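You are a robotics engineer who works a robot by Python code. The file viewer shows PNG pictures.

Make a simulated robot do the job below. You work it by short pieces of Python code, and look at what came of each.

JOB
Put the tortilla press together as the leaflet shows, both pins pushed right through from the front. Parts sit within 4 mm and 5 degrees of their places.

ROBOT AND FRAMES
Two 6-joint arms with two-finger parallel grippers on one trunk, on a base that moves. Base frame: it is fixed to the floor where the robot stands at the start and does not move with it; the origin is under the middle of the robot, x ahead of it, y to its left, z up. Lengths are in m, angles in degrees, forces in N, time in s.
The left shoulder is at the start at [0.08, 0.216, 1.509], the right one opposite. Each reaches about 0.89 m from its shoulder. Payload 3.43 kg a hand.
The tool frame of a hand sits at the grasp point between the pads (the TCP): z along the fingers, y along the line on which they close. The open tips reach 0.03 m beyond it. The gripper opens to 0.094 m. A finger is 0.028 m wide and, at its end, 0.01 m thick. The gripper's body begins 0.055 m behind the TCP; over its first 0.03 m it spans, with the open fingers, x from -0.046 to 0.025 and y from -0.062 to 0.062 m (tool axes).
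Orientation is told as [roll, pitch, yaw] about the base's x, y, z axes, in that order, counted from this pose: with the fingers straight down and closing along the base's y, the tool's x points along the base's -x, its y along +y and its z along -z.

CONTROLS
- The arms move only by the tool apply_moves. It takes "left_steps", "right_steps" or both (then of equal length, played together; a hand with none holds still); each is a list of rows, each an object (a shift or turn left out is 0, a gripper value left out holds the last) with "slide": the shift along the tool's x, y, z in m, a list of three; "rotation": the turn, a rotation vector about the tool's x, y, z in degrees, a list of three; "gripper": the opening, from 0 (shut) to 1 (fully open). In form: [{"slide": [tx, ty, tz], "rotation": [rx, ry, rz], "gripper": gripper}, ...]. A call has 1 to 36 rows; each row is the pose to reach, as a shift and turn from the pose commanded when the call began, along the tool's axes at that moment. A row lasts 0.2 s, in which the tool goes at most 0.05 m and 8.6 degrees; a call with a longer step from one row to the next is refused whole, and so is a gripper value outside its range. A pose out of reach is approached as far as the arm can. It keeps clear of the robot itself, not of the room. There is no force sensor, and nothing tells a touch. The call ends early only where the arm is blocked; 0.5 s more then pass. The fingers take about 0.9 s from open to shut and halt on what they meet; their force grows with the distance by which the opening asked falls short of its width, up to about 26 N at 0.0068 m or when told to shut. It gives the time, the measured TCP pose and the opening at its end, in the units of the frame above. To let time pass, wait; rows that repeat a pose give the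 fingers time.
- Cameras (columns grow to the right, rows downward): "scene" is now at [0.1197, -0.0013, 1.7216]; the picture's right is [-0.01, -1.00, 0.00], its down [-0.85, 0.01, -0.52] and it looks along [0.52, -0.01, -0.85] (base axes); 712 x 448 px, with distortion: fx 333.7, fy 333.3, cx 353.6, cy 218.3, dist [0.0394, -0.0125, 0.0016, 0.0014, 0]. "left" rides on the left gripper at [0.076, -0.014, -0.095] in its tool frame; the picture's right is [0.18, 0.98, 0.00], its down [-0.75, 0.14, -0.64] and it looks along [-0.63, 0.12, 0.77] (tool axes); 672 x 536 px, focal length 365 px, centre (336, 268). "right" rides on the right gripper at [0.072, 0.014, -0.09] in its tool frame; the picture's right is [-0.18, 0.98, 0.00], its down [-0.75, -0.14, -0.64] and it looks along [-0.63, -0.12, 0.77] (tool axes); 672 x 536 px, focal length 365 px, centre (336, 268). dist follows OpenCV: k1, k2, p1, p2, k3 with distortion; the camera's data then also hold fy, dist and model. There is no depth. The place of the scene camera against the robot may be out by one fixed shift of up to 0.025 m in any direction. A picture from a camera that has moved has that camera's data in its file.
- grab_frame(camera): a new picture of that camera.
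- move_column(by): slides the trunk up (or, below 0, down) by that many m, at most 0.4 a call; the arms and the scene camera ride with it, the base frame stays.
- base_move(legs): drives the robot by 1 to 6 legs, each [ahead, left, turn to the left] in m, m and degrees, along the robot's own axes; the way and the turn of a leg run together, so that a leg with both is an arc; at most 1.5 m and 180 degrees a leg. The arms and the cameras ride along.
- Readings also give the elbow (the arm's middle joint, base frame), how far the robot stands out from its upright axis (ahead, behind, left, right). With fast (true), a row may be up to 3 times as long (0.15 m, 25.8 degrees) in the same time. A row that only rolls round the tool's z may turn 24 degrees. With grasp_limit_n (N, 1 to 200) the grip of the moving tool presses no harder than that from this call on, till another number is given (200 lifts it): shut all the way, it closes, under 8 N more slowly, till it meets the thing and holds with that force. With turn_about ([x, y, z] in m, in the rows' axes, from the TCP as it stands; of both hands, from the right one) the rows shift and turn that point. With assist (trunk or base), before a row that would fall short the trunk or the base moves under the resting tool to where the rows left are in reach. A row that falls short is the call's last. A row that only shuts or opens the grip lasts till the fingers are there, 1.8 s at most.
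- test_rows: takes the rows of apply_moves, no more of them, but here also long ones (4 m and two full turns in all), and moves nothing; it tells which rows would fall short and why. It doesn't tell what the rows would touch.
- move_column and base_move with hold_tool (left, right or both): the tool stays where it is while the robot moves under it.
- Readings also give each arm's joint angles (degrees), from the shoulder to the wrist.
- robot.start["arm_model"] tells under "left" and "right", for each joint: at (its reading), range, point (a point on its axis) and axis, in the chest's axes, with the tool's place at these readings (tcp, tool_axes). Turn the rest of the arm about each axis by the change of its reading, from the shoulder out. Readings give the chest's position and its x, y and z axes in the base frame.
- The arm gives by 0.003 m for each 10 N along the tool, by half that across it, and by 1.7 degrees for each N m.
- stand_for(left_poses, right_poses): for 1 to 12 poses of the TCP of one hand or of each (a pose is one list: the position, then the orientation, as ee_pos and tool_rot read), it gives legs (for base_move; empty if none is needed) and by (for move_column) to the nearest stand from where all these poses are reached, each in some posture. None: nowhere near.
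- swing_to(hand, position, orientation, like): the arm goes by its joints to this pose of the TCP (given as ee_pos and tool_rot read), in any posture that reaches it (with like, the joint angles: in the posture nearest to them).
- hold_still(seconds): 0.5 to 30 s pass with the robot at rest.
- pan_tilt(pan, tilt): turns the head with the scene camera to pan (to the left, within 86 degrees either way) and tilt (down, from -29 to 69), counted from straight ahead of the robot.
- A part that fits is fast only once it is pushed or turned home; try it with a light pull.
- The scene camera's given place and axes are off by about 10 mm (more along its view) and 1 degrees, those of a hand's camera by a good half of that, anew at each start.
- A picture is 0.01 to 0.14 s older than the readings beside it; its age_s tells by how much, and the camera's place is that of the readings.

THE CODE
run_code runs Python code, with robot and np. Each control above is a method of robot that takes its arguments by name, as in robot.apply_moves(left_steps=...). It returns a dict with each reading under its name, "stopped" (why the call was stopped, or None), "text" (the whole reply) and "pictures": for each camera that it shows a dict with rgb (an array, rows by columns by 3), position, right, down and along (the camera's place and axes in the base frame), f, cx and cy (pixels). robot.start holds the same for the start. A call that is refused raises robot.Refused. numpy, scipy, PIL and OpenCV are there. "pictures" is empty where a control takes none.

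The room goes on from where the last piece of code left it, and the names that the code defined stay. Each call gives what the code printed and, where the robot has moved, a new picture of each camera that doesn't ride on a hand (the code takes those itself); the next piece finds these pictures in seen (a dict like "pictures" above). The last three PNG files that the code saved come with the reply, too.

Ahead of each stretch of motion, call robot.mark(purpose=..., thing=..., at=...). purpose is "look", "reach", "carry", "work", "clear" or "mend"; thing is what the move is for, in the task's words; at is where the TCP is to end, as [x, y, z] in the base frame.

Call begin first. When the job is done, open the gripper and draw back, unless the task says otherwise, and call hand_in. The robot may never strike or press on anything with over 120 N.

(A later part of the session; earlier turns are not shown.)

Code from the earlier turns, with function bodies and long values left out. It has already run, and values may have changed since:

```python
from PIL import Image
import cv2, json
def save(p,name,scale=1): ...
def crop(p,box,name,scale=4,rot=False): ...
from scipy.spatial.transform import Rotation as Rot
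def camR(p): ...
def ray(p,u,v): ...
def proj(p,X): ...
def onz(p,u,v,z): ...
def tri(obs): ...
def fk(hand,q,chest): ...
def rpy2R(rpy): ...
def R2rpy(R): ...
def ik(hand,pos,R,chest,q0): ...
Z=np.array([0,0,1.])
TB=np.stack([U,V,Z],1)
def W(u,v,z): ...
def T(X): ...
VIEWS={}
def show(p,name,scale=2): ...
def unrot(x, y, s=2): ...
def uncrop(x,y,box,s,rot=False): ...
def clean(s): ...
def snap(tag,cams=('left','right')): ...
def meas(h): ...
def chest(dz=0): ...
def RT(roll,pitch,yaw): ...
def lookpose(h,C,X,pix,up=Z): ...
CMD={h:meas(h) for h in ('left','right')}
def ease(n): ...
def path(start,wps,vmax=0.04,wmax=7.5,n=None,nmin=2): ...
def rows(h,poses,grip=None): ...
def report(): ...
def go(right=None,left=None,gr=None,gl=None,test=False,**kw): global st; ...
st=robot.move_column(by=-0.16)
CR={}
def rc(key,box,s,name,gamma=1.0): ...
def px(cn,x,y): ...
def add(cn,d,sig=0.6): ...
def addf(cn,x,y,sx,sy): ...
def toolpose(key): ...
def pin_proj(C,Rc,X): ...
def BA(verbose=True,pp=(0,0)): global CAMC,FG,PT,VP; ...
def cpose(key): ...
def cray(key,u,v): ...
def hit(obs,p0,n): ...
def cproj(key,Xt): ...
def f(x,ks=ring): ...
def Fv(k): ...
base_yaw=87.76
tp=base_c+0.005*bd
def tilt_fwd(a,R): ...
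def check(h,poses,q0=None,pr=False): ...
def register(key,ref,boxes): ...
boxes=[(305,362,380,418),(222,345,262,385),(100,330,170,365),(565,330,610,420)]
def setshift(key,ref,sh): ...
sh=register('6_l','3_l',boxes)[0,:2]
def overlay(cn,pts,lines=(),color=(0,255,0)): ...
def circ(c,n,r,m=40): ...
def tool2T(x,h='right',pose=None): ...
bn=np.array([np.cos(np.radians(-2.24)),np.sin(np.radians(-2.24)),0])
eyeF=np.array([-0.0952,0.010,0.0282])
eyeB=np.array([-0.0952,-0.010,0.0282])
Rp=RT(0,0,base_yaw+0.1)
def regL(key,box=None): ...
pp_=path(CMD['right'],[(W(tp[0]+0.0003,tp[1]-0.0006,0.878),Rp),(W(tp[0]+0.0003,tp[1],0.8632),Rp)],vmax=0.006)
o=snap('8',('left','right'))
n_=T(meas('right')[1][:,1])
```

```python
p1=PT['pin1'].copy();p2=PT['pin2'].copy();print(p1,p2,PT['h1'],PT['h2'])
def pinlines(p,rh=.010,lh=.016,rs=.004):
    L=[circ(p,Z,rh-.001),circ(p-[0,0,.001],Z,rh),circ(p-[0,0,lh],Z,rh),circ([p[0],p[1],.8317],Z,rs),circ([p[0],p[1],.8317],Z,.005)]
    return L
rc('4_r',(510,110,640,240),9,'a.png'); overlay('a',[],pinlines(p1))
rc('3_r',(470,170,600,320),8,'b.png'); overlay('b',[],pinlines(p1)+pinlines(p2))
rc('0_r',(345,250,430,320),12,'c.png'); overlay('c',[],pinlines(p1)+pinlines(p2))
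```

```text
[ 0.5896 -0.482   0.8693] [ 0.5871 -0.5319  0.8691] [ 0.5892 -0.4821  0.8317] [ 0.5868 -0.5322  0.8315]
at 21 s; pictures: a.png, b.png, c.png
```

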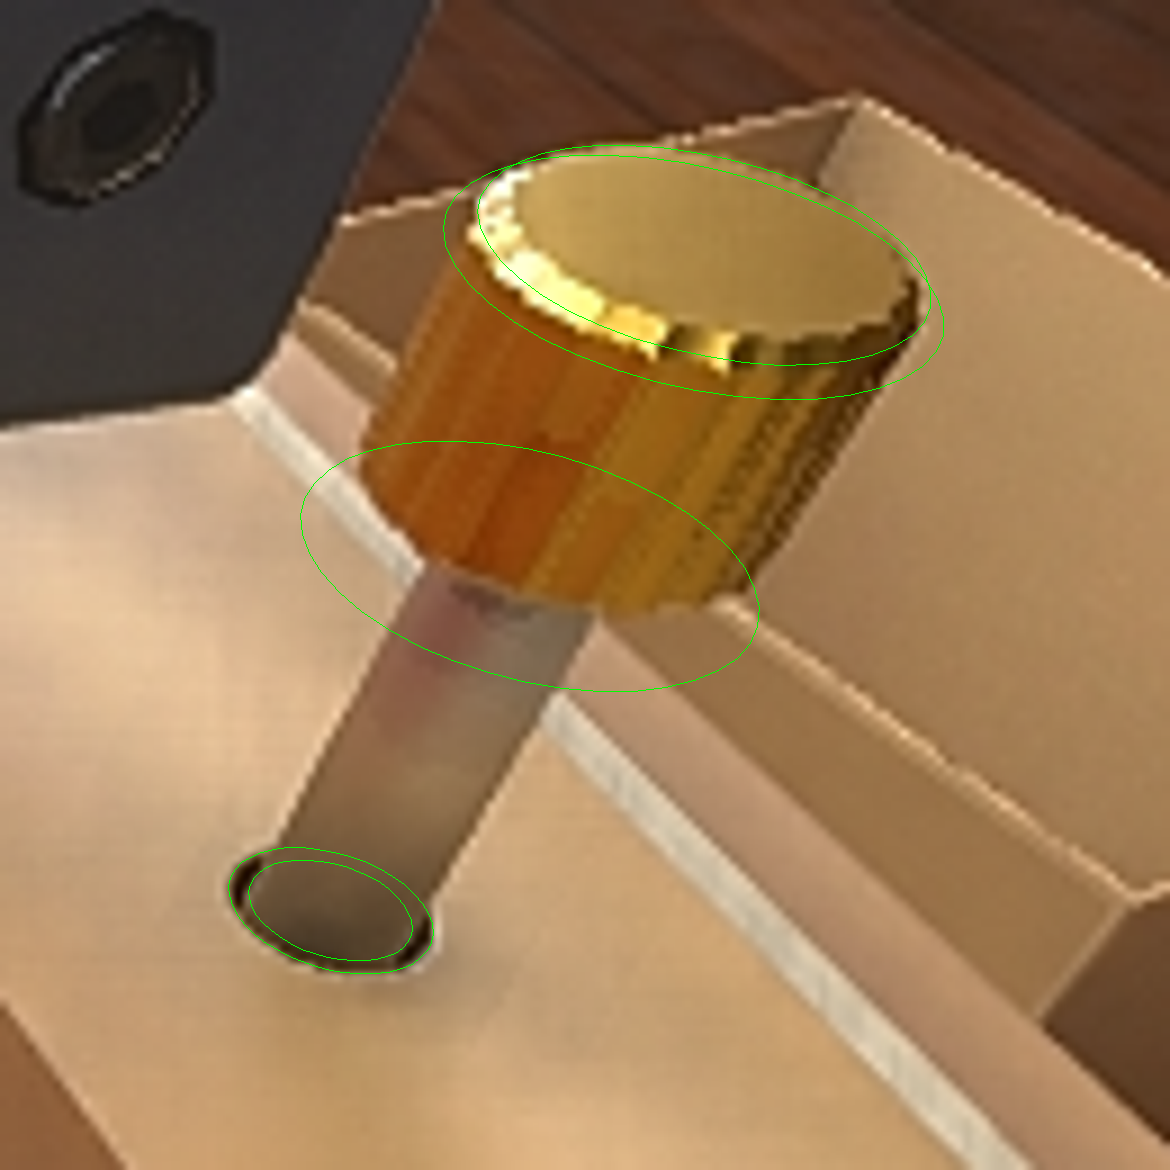

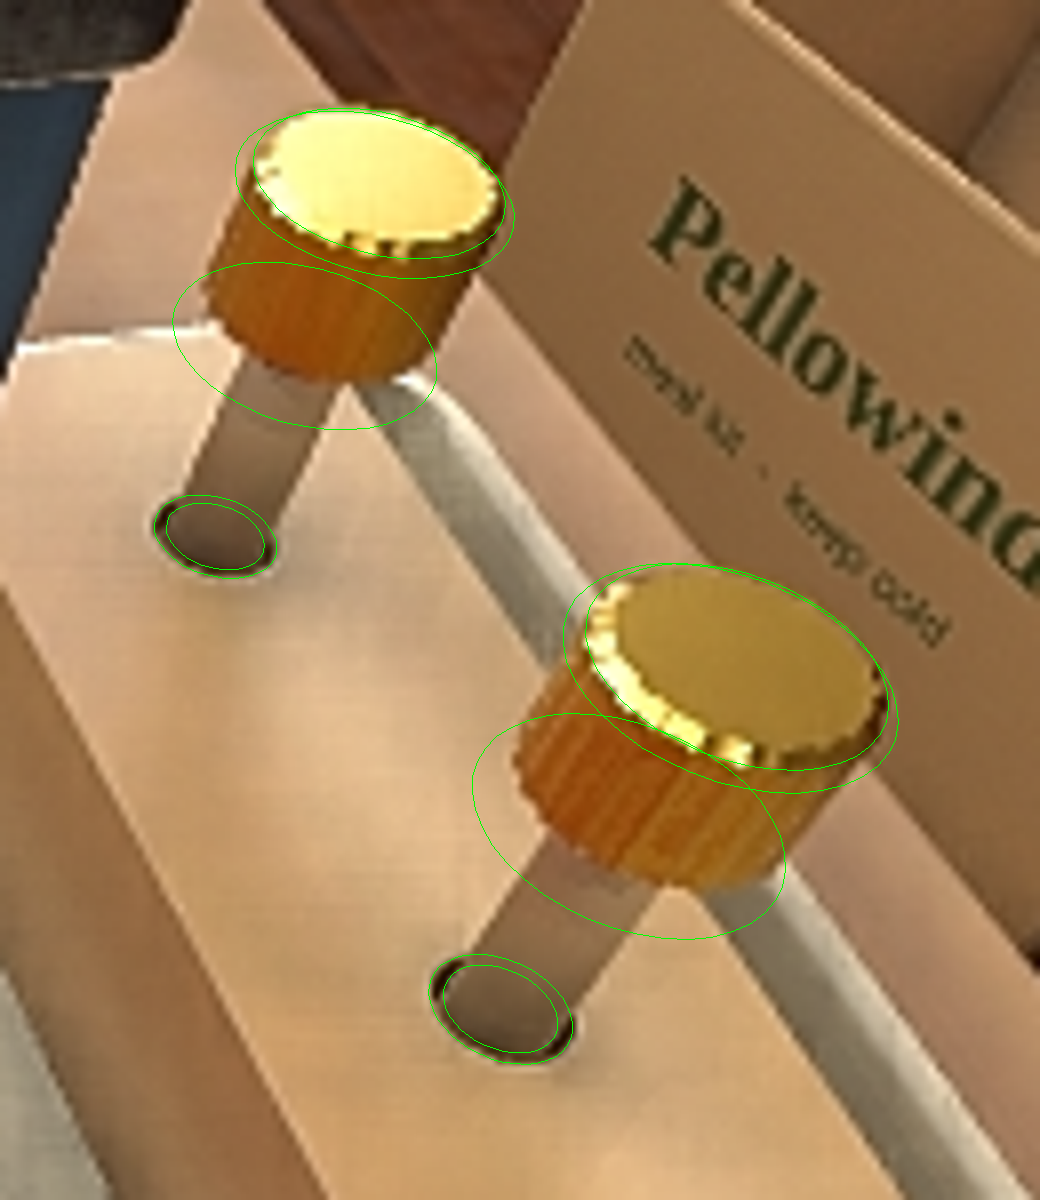

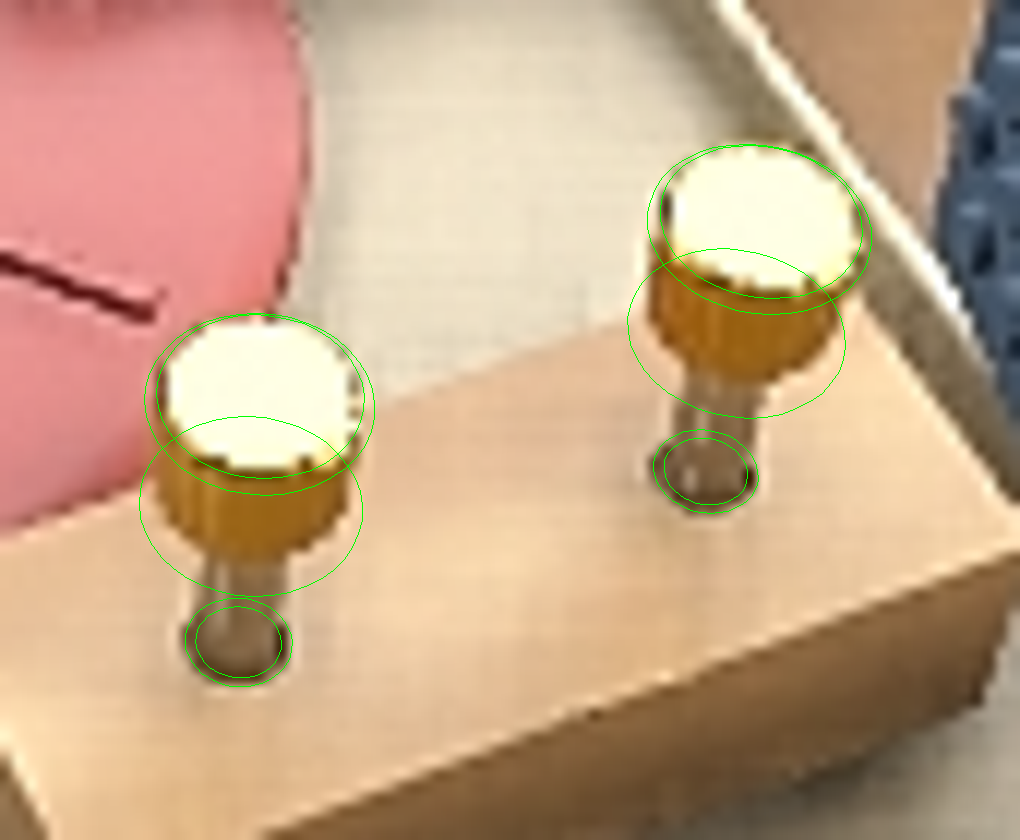

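```python
def toolR_for(d,n,theta,s):
    """pin direction d, horizontal closing axis n (table axes); d = cos(theta) z + s*sin(theta) x"""
    d=np.array(d,float);y=np.array(n,float);t=np.radians(theta)
    w=np.cross(y,d)   # tool x when theta=0
    z=np.cos(t)*d-s*np.sin(t)*w; x=np.cross(y,z)
    return TB@np.stack([x,y,z],1)
def hz(a): return np.array([np.cos(np.radians(a)),np.sin(np.radians(a)),0])
def bestik(p,R):
    out=[]
    for j4 in (-90,0,90):
        for j6 in (-130,0,130):
            q,e=ik('right',p,R,chest(),[0,20,0,70,j4,-70,j6])
            if e<.3 and not any(np.abs(q-o).max()<2 for o in out): out.append(q)
    return [np.round(o).astype(int).tolist() for o in out]
print('now',st['right_joint angles'])
for s,nm in [(-1,'A'),(1,'C')]:
  for theta in (35,45,60):
    R=toolR_for(bn,hz(87.76)*(-s),theta,s)
    print(nm,theta,'z',T(R[:,2]),'x',T(R[:,0]))
    for hole in (PT['Lh'],PT['Rh']):
        print('   insert',bestik(W(*hole)-W(*bn)*.065-R[:,2]*.02,R))
    for az in (-90,-45,0,45):
        R=toolR_for([0,0,-1],hz(az+90)*s,theta,s)
        print('   pick az',az,T(R[:,2]),bestik(W(*p1)-R[:,2]*.02,R))
```

```text
now [-33.2, 30.1, 0.0, 69.3, 0.0, -99.3, -54.9]
A 35 z [ 0.8185 -0.032  -0.5736] x [-0.5731  0.0224 -0.8192]
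   insert [[-66, 13, 0, 76, -53, -72, 77], [-66, 13, 0, 76, 127, 72, -103]]
   insert [[-48, -15, 0, 112, -45, -63, 59], [-48, -15, 0, 112, 135, 63, -121]]
   pick az -90 [-0.     -0.5736 -0.8192] [[29, 5, 0, 103, -30, -89, -124]]
   pick az -45 [ 0.4056 -0.4056 -0.8192] []
   pick az 0 [ 0.5736 -0.     -0.8192] [[57, 4, 0, 104, -151, 88, -53], [57, 4, 0, 104, 29, -88, 127]]
   pick az 45 [ 0.4056  0.4056 -0.8192] [[59, 19, 0, 83, -144, 109, -94], [59, 19, 0, 83, 36, -109, 86]]
A 45 z [ 0.7066 -0.0276 -0.7071] x [-0.7066  0.0276 -0.7071]
   insert [[-63, 14, 0, 80, -41, -76, 69], [-63, 14, 0, 80, 139, 76, -111]]
   insert [[-45, -12, 0, 115, -33, -72, 48], [-45, -12, 0, 115, 147, 71, -132]]
   pick az -90 [ 0.     -0.7071 -0.7071] [[25, 2, 0, 102, -40, -83, -118]]
   pick az -45 [ 0.5    -0.5    -0.7071] []
   pick az 0 [ 0.7071 -0.     -0.7071] [[61, 1, 0, 103, -141, 81, -60], [61, 1, 0, 103, 39, -81, 120]]
   pick az 45 [ 0.5     0.5    -0.7071] [[63, 21, 0, 77, -135, 108, -97], [63, 21, 0, 77, 45, -108, 83]]
A 60 z [ 0.4996 -0.0195 -0.866 ] x [-0.8654  0.0338 -0.5   ]
   insert [[-58, 18, 0, 81, -26, -84, 59], [-58, 18, 0, 81, 154, 84, -121]]
   insert [[-38, -5, 0, 115, -19, -86, 38]]
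   pick az -90 [ 0.    -0.866 -0.5  ] [[20, -1, 0, 96, -57, -76, -105]]
   pick az -45 [ 0.6124 -0.6124 -0.5   ] []
   pick az 0 [ 0.866 -0.    -0.5  ] [[66, -2, 0, 98, -124, 73, -73], [66, -2, 0, 98, 56, -73, 107]]
   pick az 45 [ 0.6124  0.6124 -0.5   ] [[67, 23, 0, 64, -122, 108, -103], [67, 23, 0, 64, 58, -108, 77]]
C 35 z [ 0.8185 -0.032  -0.5736] x [ 0.5731 -0.0224  0.8192]
   insert [[-66, 13, 0, 76, -53, -72, -103], [-66, 13, 0, 76, 127, 72, 77]]
   insert [[-48, -15, 0, 112, -45, -63, -121], [-48, -15, 0, 112, 135, 63, 59]]
   pick az -90 [-0.     -0.5736 -0.8192] [[29, 5, 0, 103, -30, -89, 56]]
   pick az -45 [ 0.4056 -0.4056 -0.8192] [[43, -3, 0, 112, -1, -74, 2]]
   pick az 0 [ 0.5736 -0.     -0.8192] [[57, 4, 0, 104, 29, -88, -53], [57, 4, 0, 104, -151, 88, 127]]
   pick az 45 [ 0.4056  0.4056 -0.8192] [[59, 19, 0, 83, 36, -109, -94], [59, 19, 0, 83, -144, 109, 86]]
C 45 z [ 0.7066 -0.0276 -0.7071] x [ 0.7066 -0.0276  0.7071]
   insert [[-63, 14, 0, 80, -41, -76, -111], [-63, 14, 0, 80, 139, 76, 69]]
   insert [[-45, -12, 0, 115, -33, -72, -132], [-45, -12, 0, 115, 147, 71, 48]]
   pick az -90 [ 0.     -0.7071 -0.7071] [[25, 2, 0, 102, -40, -83, 62], [25, 2, 0, 102, 140, 83, -118]]
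   pick az -45 [ 0.5    -0.5    -0.7071] [[43, -9, 0, 113, -2, -59, 2]]
   pick az 0 [ 0.7071 -0.     -0.7071] [[61, 1, 0, 103, 39, -81, -60], [61, 1, 0, 103, -141, 81, 120]]
   pick az 45 [ 0.5     0.5    -0.7071] [[63, 21, 0, 77, 45, -108, -97], [63, 21, 0, 77, -135, 108, 83]]
C 60 z [ 0.4996 -0.0195 -0.866 ] x [ 0.8654 -0.0338  0.5   ]
   insert [[-58, 18, 0, 81, -26, -84, -121], [-58, 18, 0, 81, 154, 84, 59]]
   insert [[-38, -5, 0, 115, -19, -86, -142], [-38, -5, 0, 115, 161, 86, 38]]
   pick az -90 [ 0.    -0.866 -0.5  ] [[20, -1, 0, 96, -57, -76, 75], [20, -1, 0, 96, 123, 76, -105]]
   pick az -45 [ 0.6124 -0.6124 -0.5   ] [[43, -15, 0, 110, -3, -35, 4]]
   pick az 0 [ 0.866 -0.    -0.5  ] [[66, -2, 0, 98, 56, -73, -73], [66, -2, 0, 98, -124, 73, 107]]
   pick az 45 [ 0.6124  0.6124 -0.5   ] [[67, 23, 0, 64, 58, -108, -103], [67, 23, 0, 64, -122, 108, 77]]
at 21 s; pictures: none, as the robot has not moved
```

```python
TH=45
Kt=np.array([0.0133,0,0.0304])
def pick_pose(p,az=0):
    R=toolR_for([0,0,-1],hz(az+90),TH,1)
    K=np.array([p[0],p[1],0.857])
    return W(*K)-R@Kt,R
pk,Rk=pick_pose(p1,3); print(T(pk))
pre=(pk-Rk[:,2]*0.04,Rk)
c=CMD['right']; cT=T(c[0])
wps=[(W(cT[0],cT[1],0.895),c[1]),(W(0.69,0.05,0.928),tilt_fwd(8,RT(0,0,75))),(W(0.61,-0.25,0.94),tilt_fwd(30,RT(0,0,32))),pre]
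pc=path(c,wps,vmax=0.042,wmax=7.5); print(len(pc))
Q=check('right',pc)
r=go(pc,test=True)
if 'every row' in r['text']:
    robot.mark(purpose='clear',thing='top plate of the tortilla press',at=list(W(cT[0],cT[1],0.895)))
    go([c],gr=0.42)
    robot.mark(purpose='reach',thing='first pin',at=list(pk))
    go(pc)
    o=snap('9',('left','right'))
    regL('9_l'); rc('9_l',(295,260,475,425),7.5,'a.png',0.6)
    show(o['right'],'r.png')
```

```text
[ 0.5775 -0.4827  0.8879]
20
worst 0.0 min [ -33.  -10.    0.   72.   -4. -110.  -61.] max [ 66.  31.   0. 131.  41. -90. -44.] max step [11.  5.  0.  9.  7.  4.  4.]
every row is in reach
left uvz [0.6483 0.3504 0.9296] rpy [  9.9 -40.3 -78.5] open 0.094 err mm [ 1.4  0.4 -0.9] deg [0.03 0.19 0.02] [32.4, 6.9, 0.0, 106.1, 44.6, -110.6, -89.6]
right uvz [0.7063 0.1238 0.8629] rpy [-0.1 -0.1 87.8] open 0.0397 err mm [ 1.3 -1.9 -0.3] deg [ 0.1  -0.1  -0.06] [-33.2, 30.4, 0.0, 68.7, 0.0, -99.1, -54.9]
t 22.7 stopped None chest [0.1597, 0.094, 1.3486]
left uvz [0.6484 0.3504 0.9296] rpy [  9.9 -40.3 -78.5] open 0.094 err mm [ 1.6  0.4 -0.9] deg [0.03 0.19 0.02] [32.4, 6.9, 0.0, 106.1, 44.6, -110.6, -89.6]
right uvz [ 0.5475 -0.4835  0.9154] rpy [  0.2 -45.    2.7] open 0.0402 err mm [-1.8  0.7 -0.8] deg [ 0.14  0.01 -0.16] [65.7, 1.3, 0.0, 108.6, 41.3, -90.0, -61.1]
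t 27.3 stopped None chest [0.1598, 0.0943, 1.3485]
[[-0.35, -0.89, 0.83], [-0.13, -0.74, 0.99], [0.09, -0.65, 1.0], [-0.08, -0.14, 1.0]]
at 27 s; pictures: scene, a.png, r.png
```

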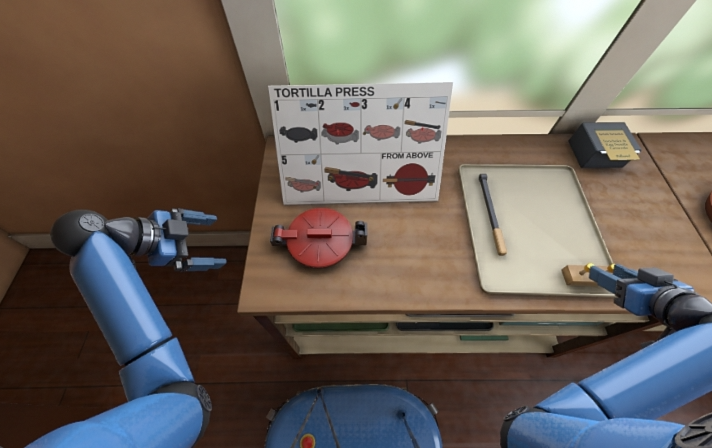

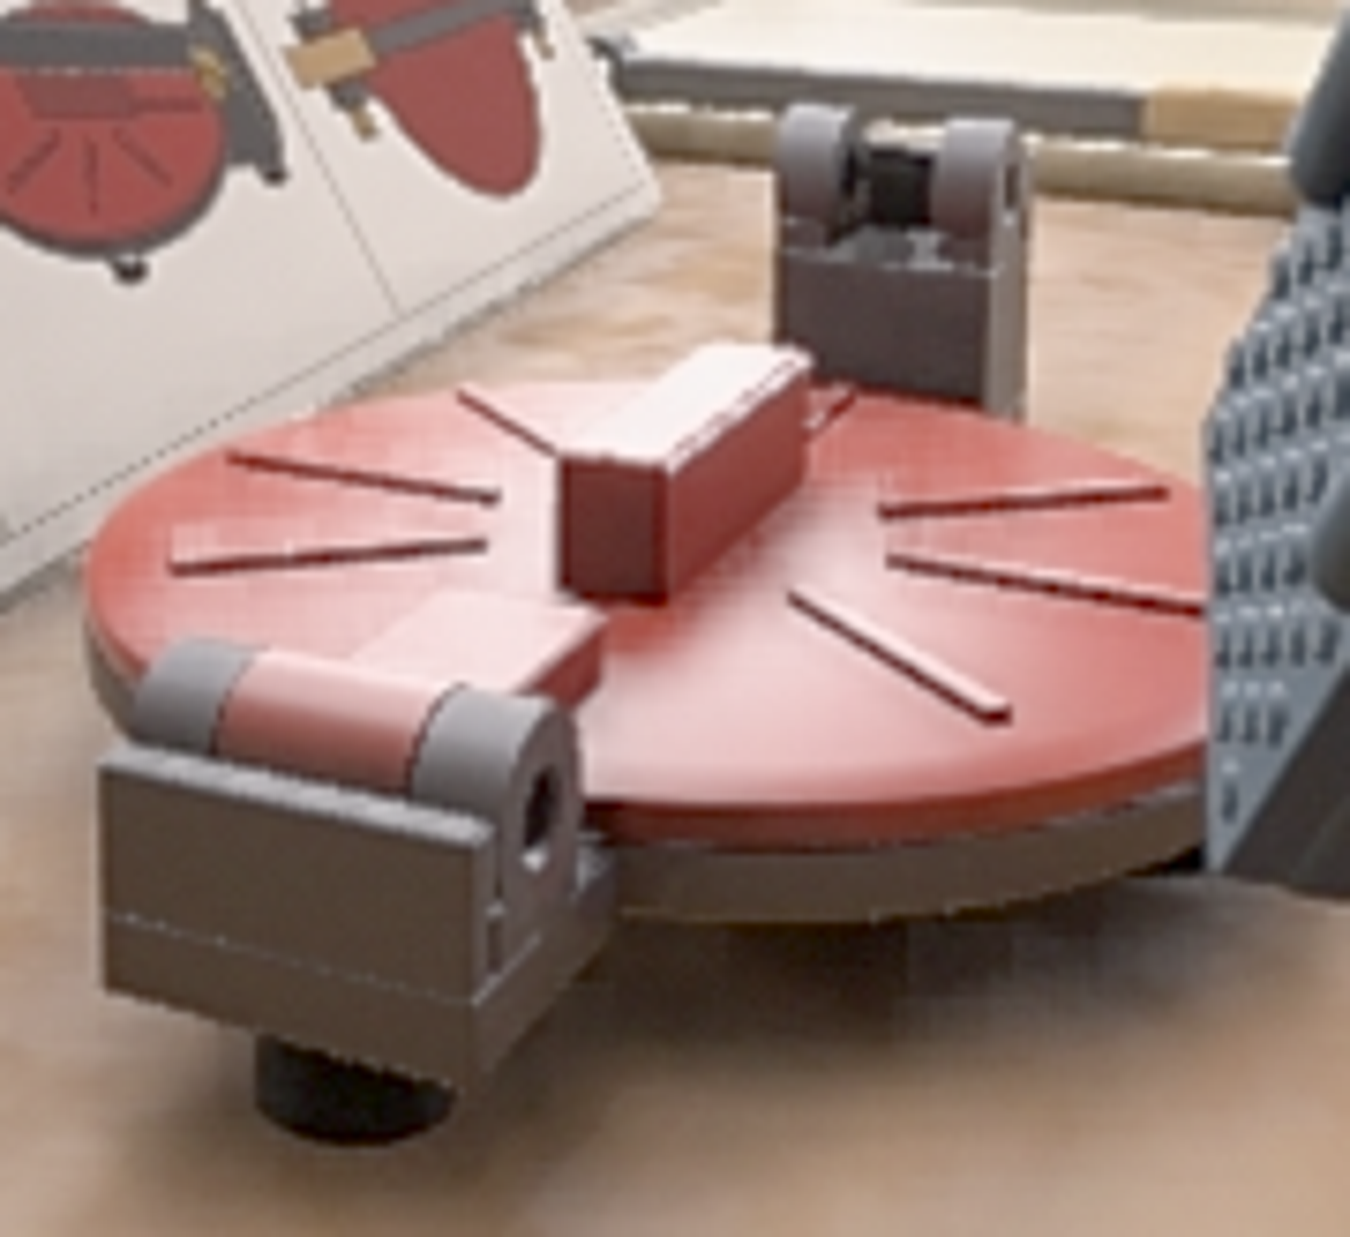

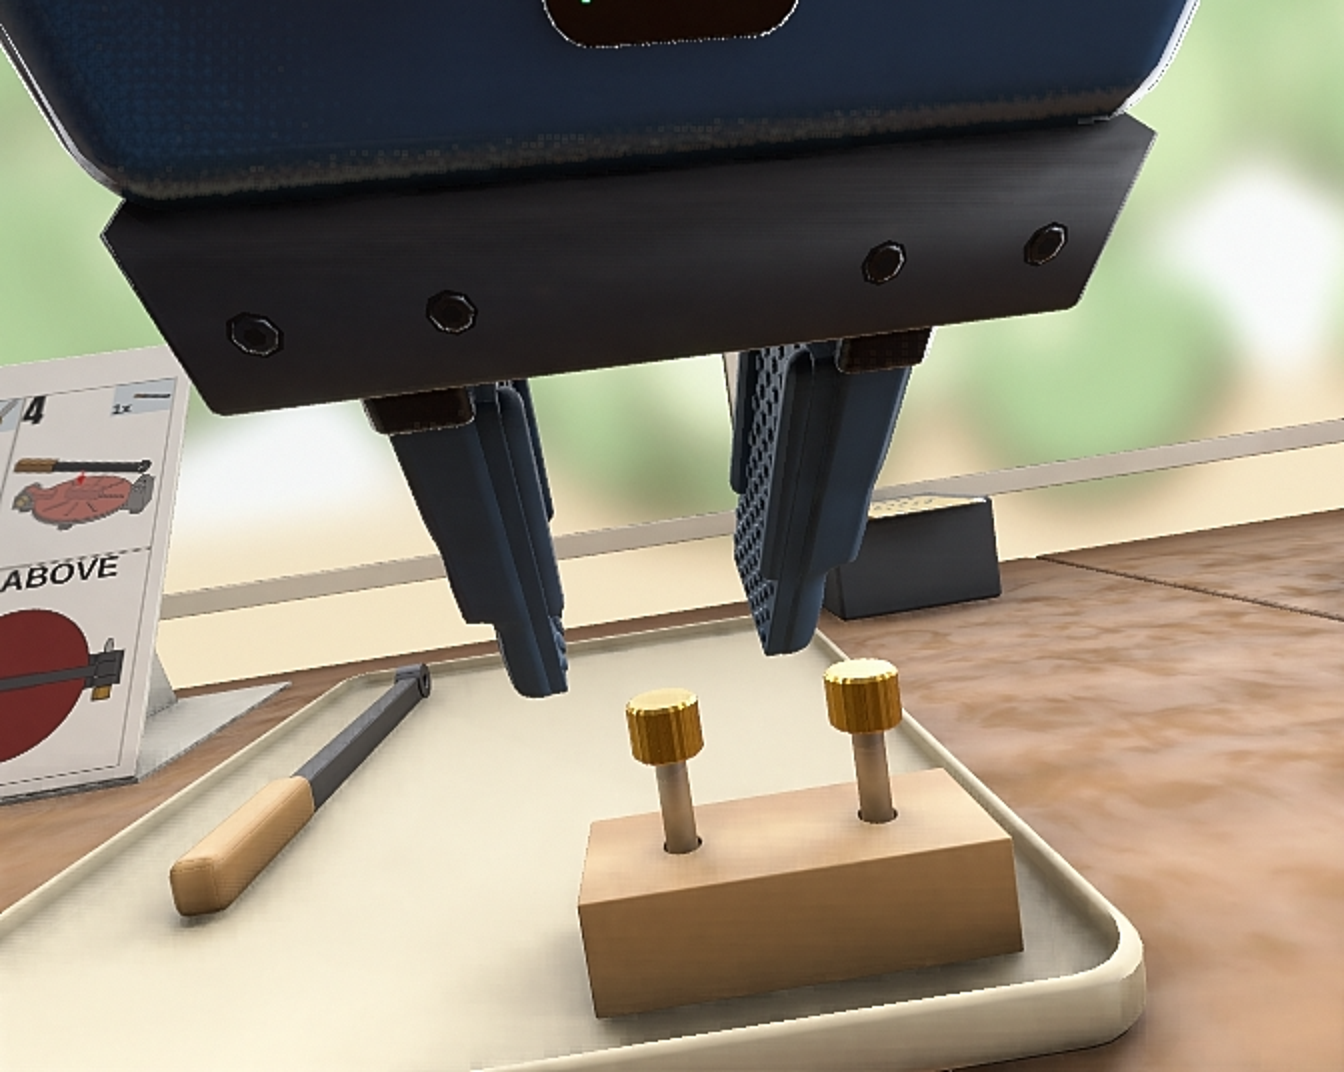

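```python
rc('9_r',(280,315,525,520),5.5,'c9r.png')
def pinlines(p,rh=.009,lh=.0135,rs=.004):
    return [circ(p,Z,rh-.001),circ(p-[0,0,lh],Z,rh),circ([p[0],p[1],.8317],Z,.005)]
overlay('c9r',[PT[k] for k in ('bkTbW','bkTfW','bkBfW')],pinlines(p1)+pinlines(p2))
rc('9_r',(70,320,230,470),8,'c9l.png',0.8)
rc('2_l',(360,315,470,365),12,'c2l2.png',0.8)
```

```text
at 27 s; pictures: c9r.png, c9l.png, c2l2.png
```

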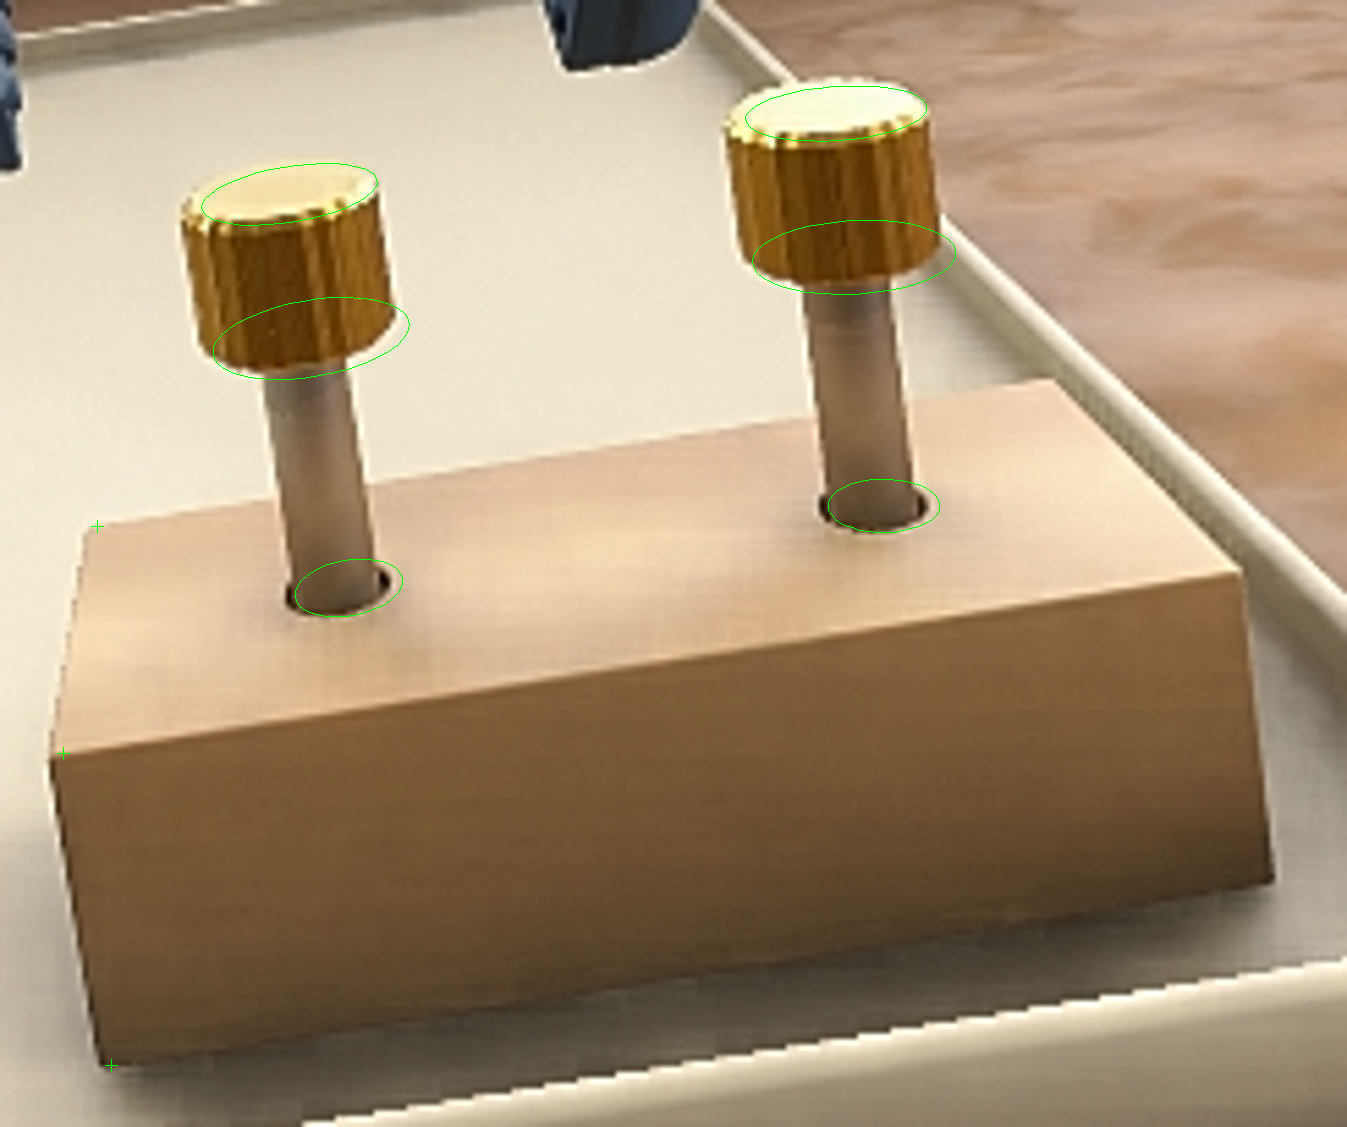

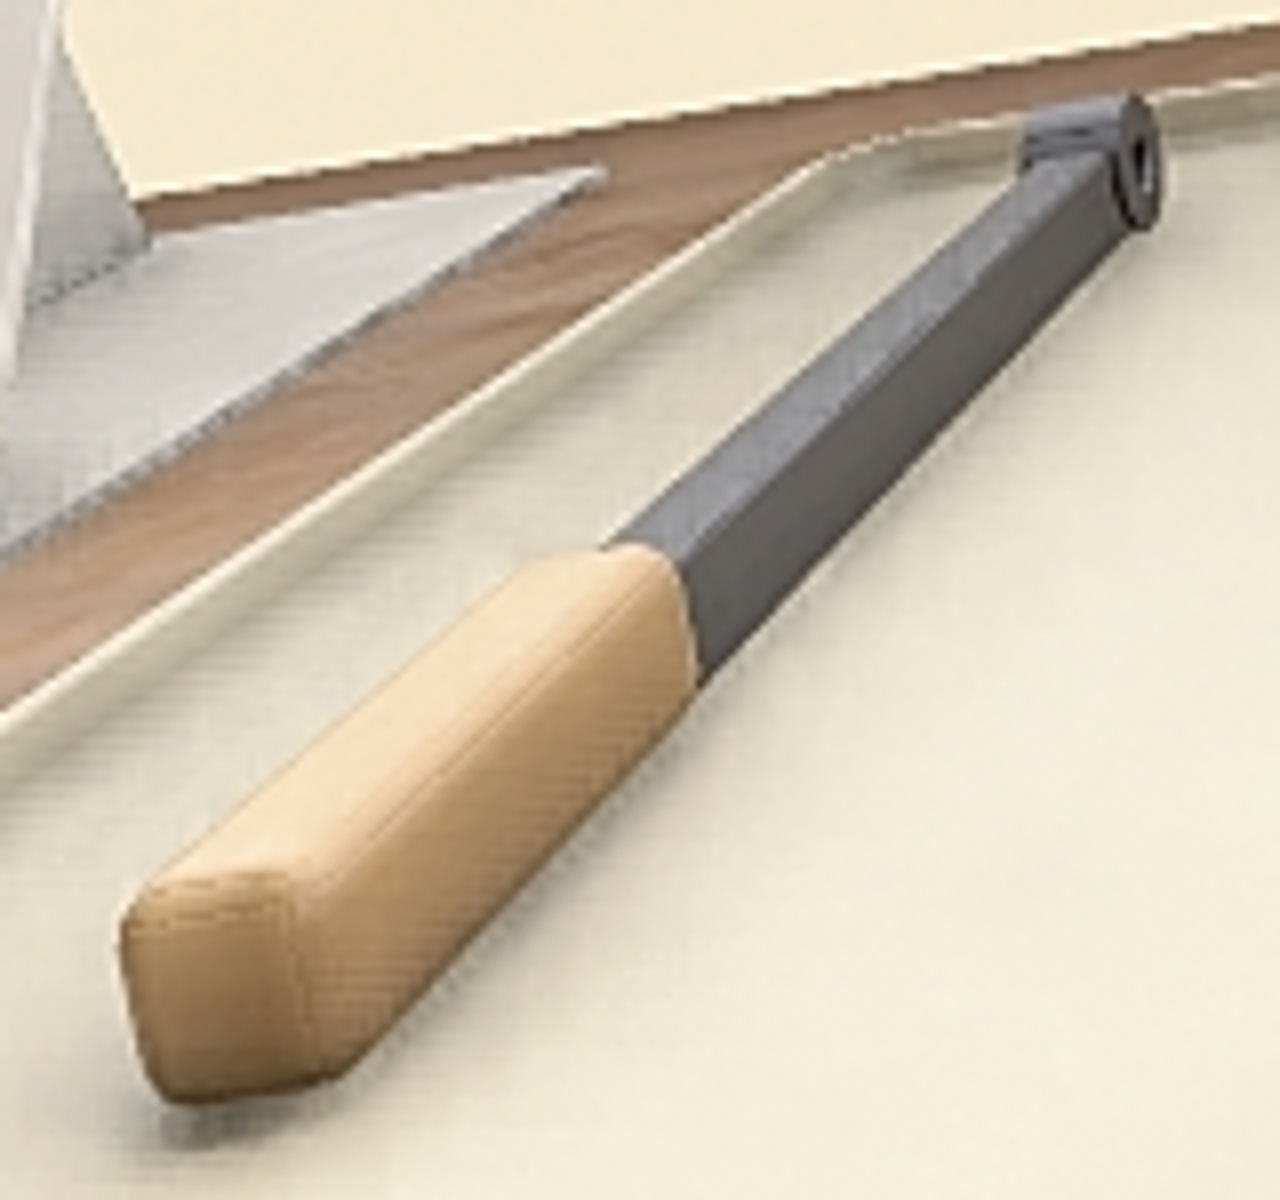

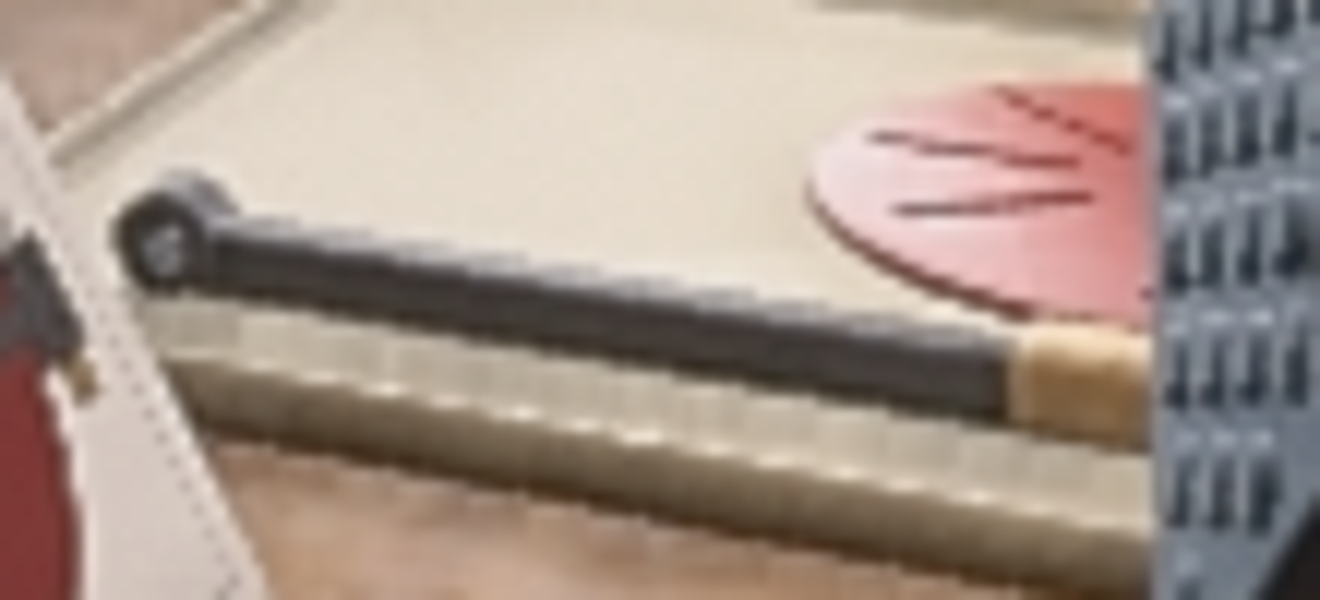

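```python
add('c9r',dict(pin1=(280,190),pin2=(827,109),h1=(338,586),h2=(874,504),bkTbW=(88,527),bkTfW=(50,756),bkBfW=(100,1069)))
BA(False,pp=(0.5,0.5))
p1=PT['pin1'].copy();p2=PT['pin2'].copy();print(p1,p2,T(VP['9_r'][0]),T(CMD['right'][0]))
off=T(VP['9_r'][0]-CMD['right'][0]);print('true-cmd',off)
pk,Rk=pick_pose(p1,3)
pk_c=pk-W(*off)*0.7
pp_=path(CMD['right'],[(pk_c,Rk)],vmax=0.012)
go(pp_,gr=list(np.linspace(0.42,0.34,len(pp_))))
o=snap('10',('right',))
rc('10_r',(230,200,460,470),5,'a.png',0.8)
overlay('a',[],pinlines(p1))
```

```text
cost 59.90693243712186 rms 0.47610944105083297 0.571288675241748
left [-0.4163 -0.3555 -7.2731  0.095   0.5557 -0.2308] [0.5875 0.3293 0.771  0.0894 0.1431 0.1244] 
right [ 13.5063  -0.269  -11.9072  -0.5182  -0.255    0.3307] [0.5887 0.3039 0.7697 0.0787 0.121  0.1173] 
fing [ -0.6885   0.8141   0.4866   4.2558   1.4803   3.1332 -13.7119 -13.6884]
worst [('ribWf', '1_r', array([-2.4,  0.8])), ('lugWf', '0_r', array([ 0.3, -2.1])), ('ribWf', '0_r', array([ 0.1, -1.7])), ('SEi', '0_r', array([-1. ,  1.5])), ('RpTb', '0_l', array([0.2, 1.3])), ('bkTfW', '4_r', array([-0.2,  1.2]))]
[[0.4, 0.4], [0.6, -0.1], [0.3, 1.5], [0.4, 0.3], [0.6, -0.2], [-0.4, -0.8], [-0.1, 0.4], [0.7, -0.9], [1.1, -1.0], [-0.5, 1.5], [-0.3, -0.4], [0.3, 0.2], [-0.5, -0.1], [0.0, 0.2], [-0.2, 0.2], [-0.2, 0.0], [0.4, -0.2], [-0.4, 0.1]]
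[ 0.5895 -0.4818  0.8695] [ 0.5869 -0.5317  0.8694] [ 0.5477 -0.484   0.9152] [ 0.5493 -0.4842  0.9162]
true-cmd [-0.0016  0.0001 -0.001 ]
left uvz [0.6483 0.3502 0.9297] rpy [  9.9 -40.3 -78.5] open 0.094 err mm [ 1.5  0.2 -0.8] deg [0.03 0.19 0.02] [32.4, 6.9, 0.0, 106.1, 44.6, -110.6, -89.6]
right uvz [ 0.579  -0.4828  0.8888] rpy [  0.3 -45.    2.6] open 0.0319 err mm [ 0.4 -0.3  0.2] deg [ 0.21  0.01 -0.19] [61.3, 2.4, 0.0, 102.3, 40.0, -83.4, -61.2]
t 28.9 stopped None chest [0.1599, 0.094, 1.3485]
at 29 s; pictures: scene, a.png
```

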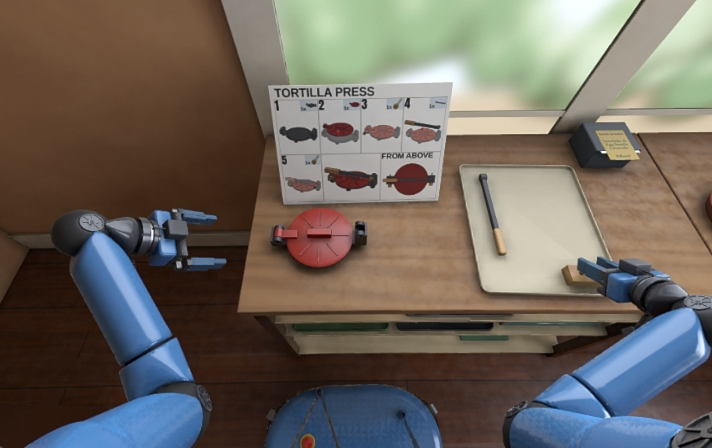

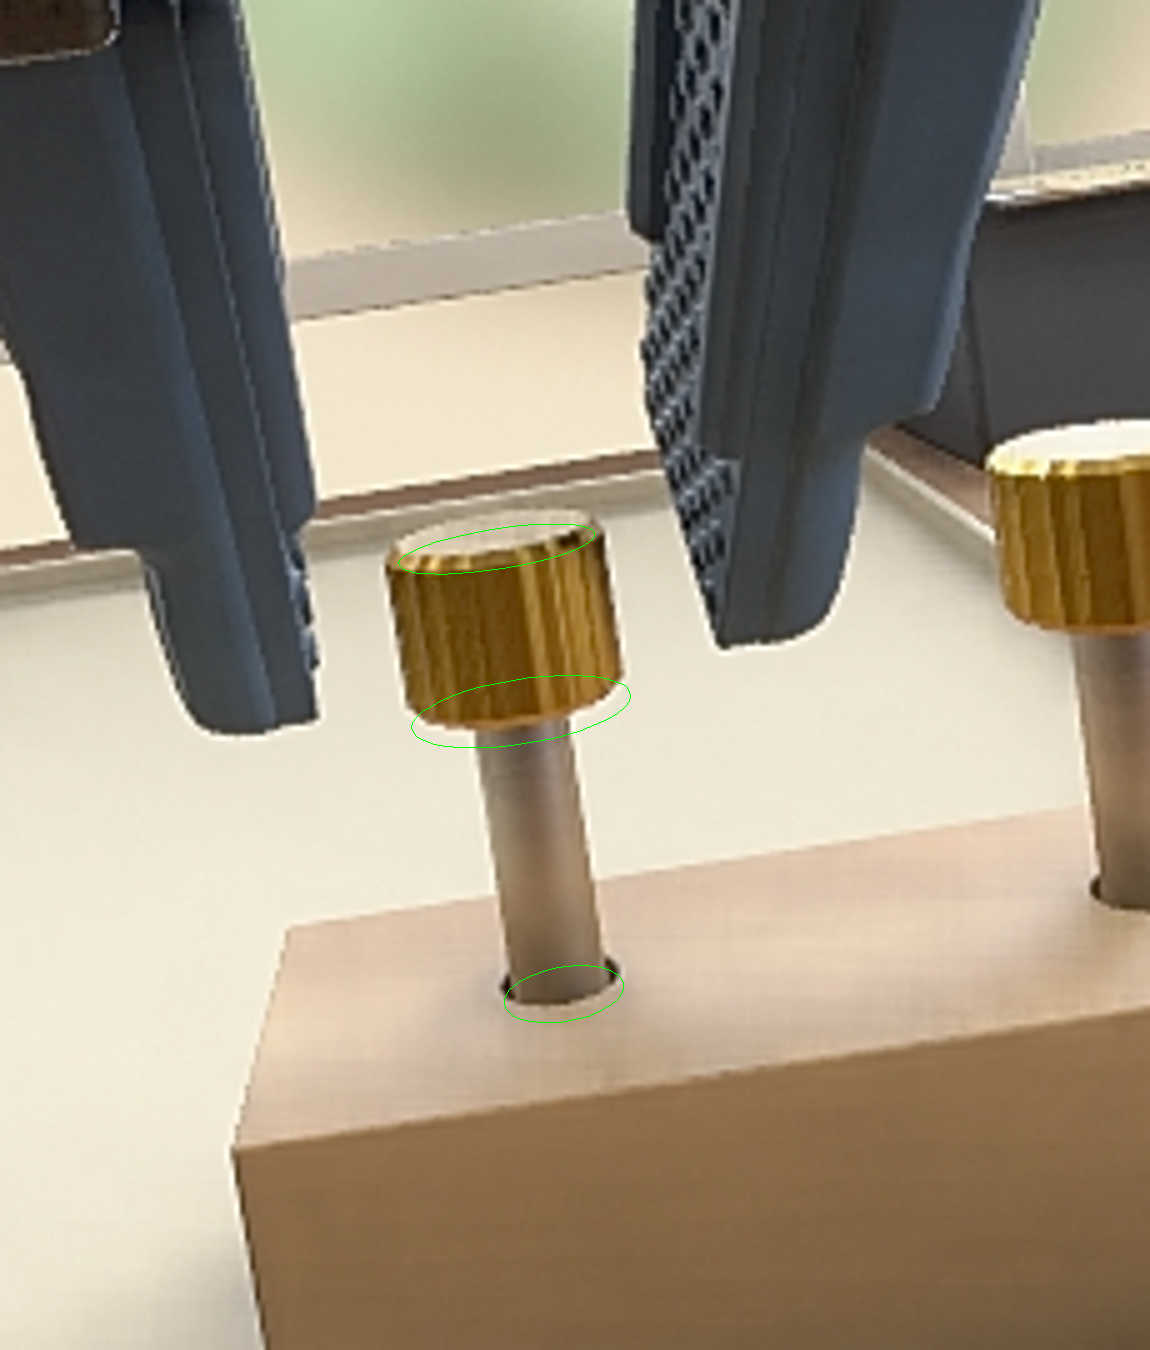

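```python
CR['c10']=CR['a']
add('c10',dict(pin1=(496,533),h1=(561,977),bkTbW=(287,930),bkTfW=(233,1150)))
BA(False,pp=(0.5,0.5)); p1=PT['pin1'].copy()
p,R=VP['10_r']; print('true',T(p),'shoulder in tool',R.T@(W(p1[0],p1[1],p1[2]-0.0132)-p),'dir',R.T@[0,0,-1])
go([CMD['right']],gr=0.0)
o=snap('11',('right',))
rc('11_r',(230,200,460,470),5,'a.png',0.8)
```

```text
cost 61.44325490545894 rms 0.4728288151147112 0.573578468385541
left [-0.259  -0.3971 -7.4542  0.0907  0.5352 -0.2359] [0.5625 0.328  0.7439 0.0891 0.1406 0.1242] 
right [ 13.7013  -0.2373 -12.0796  -0.5061  -0.2817   0.3221] [0.5601 0.3029 0.743  0.0777 0.1183 0.1166] 
fing [ -0.6635   0.8736   0.4642   4.2693   1.5349   3.2322 -13.8169 -13.7931]
worst [('ribWf', '1_r', array([-2.4,  0.8])), ('lugWf', '0_r', array([ 0.3, -2.1])), ('ribWf', '0_r', array([ 0.1, -1.7])), ('SEi', '0_r', array([-1. ,  1.5])), ('RpTb', '0_l', array([0.2, 1.3])), ('bkTfW', '4_r', array([-0.2,  1.1]))]
[[0.4, 0.4], [0.7, -0.1], [0.3, 1.5], [0.4, 0.4], [0.6, -0.2], [-0.4, -0.8], [-0.1, 0.4], [0.7, -0.9], [1.1, -1.0], [-0.5, 1.5], [-0.3, -0.3], [0.2, 0.3], [-0.5, -0.1], [0.0, 0.1], [-0.2, 0.1], [-0.2, 0.0], [0.4, -0.2], [-0.4, 0.1]]
true [ 0.5789 -0.4828  0.8881] shoulder in tool [0.0147 0.0004 0.0297] dir [ 0.7072 -0.0034  0.7071]
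left uvz [0.6484 0.3502 0.9297] rpy [  9.9 -40.3 -78.5] open 0.094 err mm [ 1.6  0.2 -0.8] deg [0.03 0.19 0.02] [32.4, 6.9, 0.0, 106.1, 44.6, -110.6, -89.6]
right uvz [ 0.5792 -0.4829  0.8885] rpy [  0.3 -45.    2.7] open 0.0168 err mm [ 0.6 -0.4 -0.1] deg [ 0.21  0.01 -0.09] [61.3, 2.4, 0.0, 102.3, 40.0, -83.4, -61.3]
t 29.6 stopped None chest [0.1599, 0.094, 1.3485]
at 30 s; pictures: scene, a.png
```

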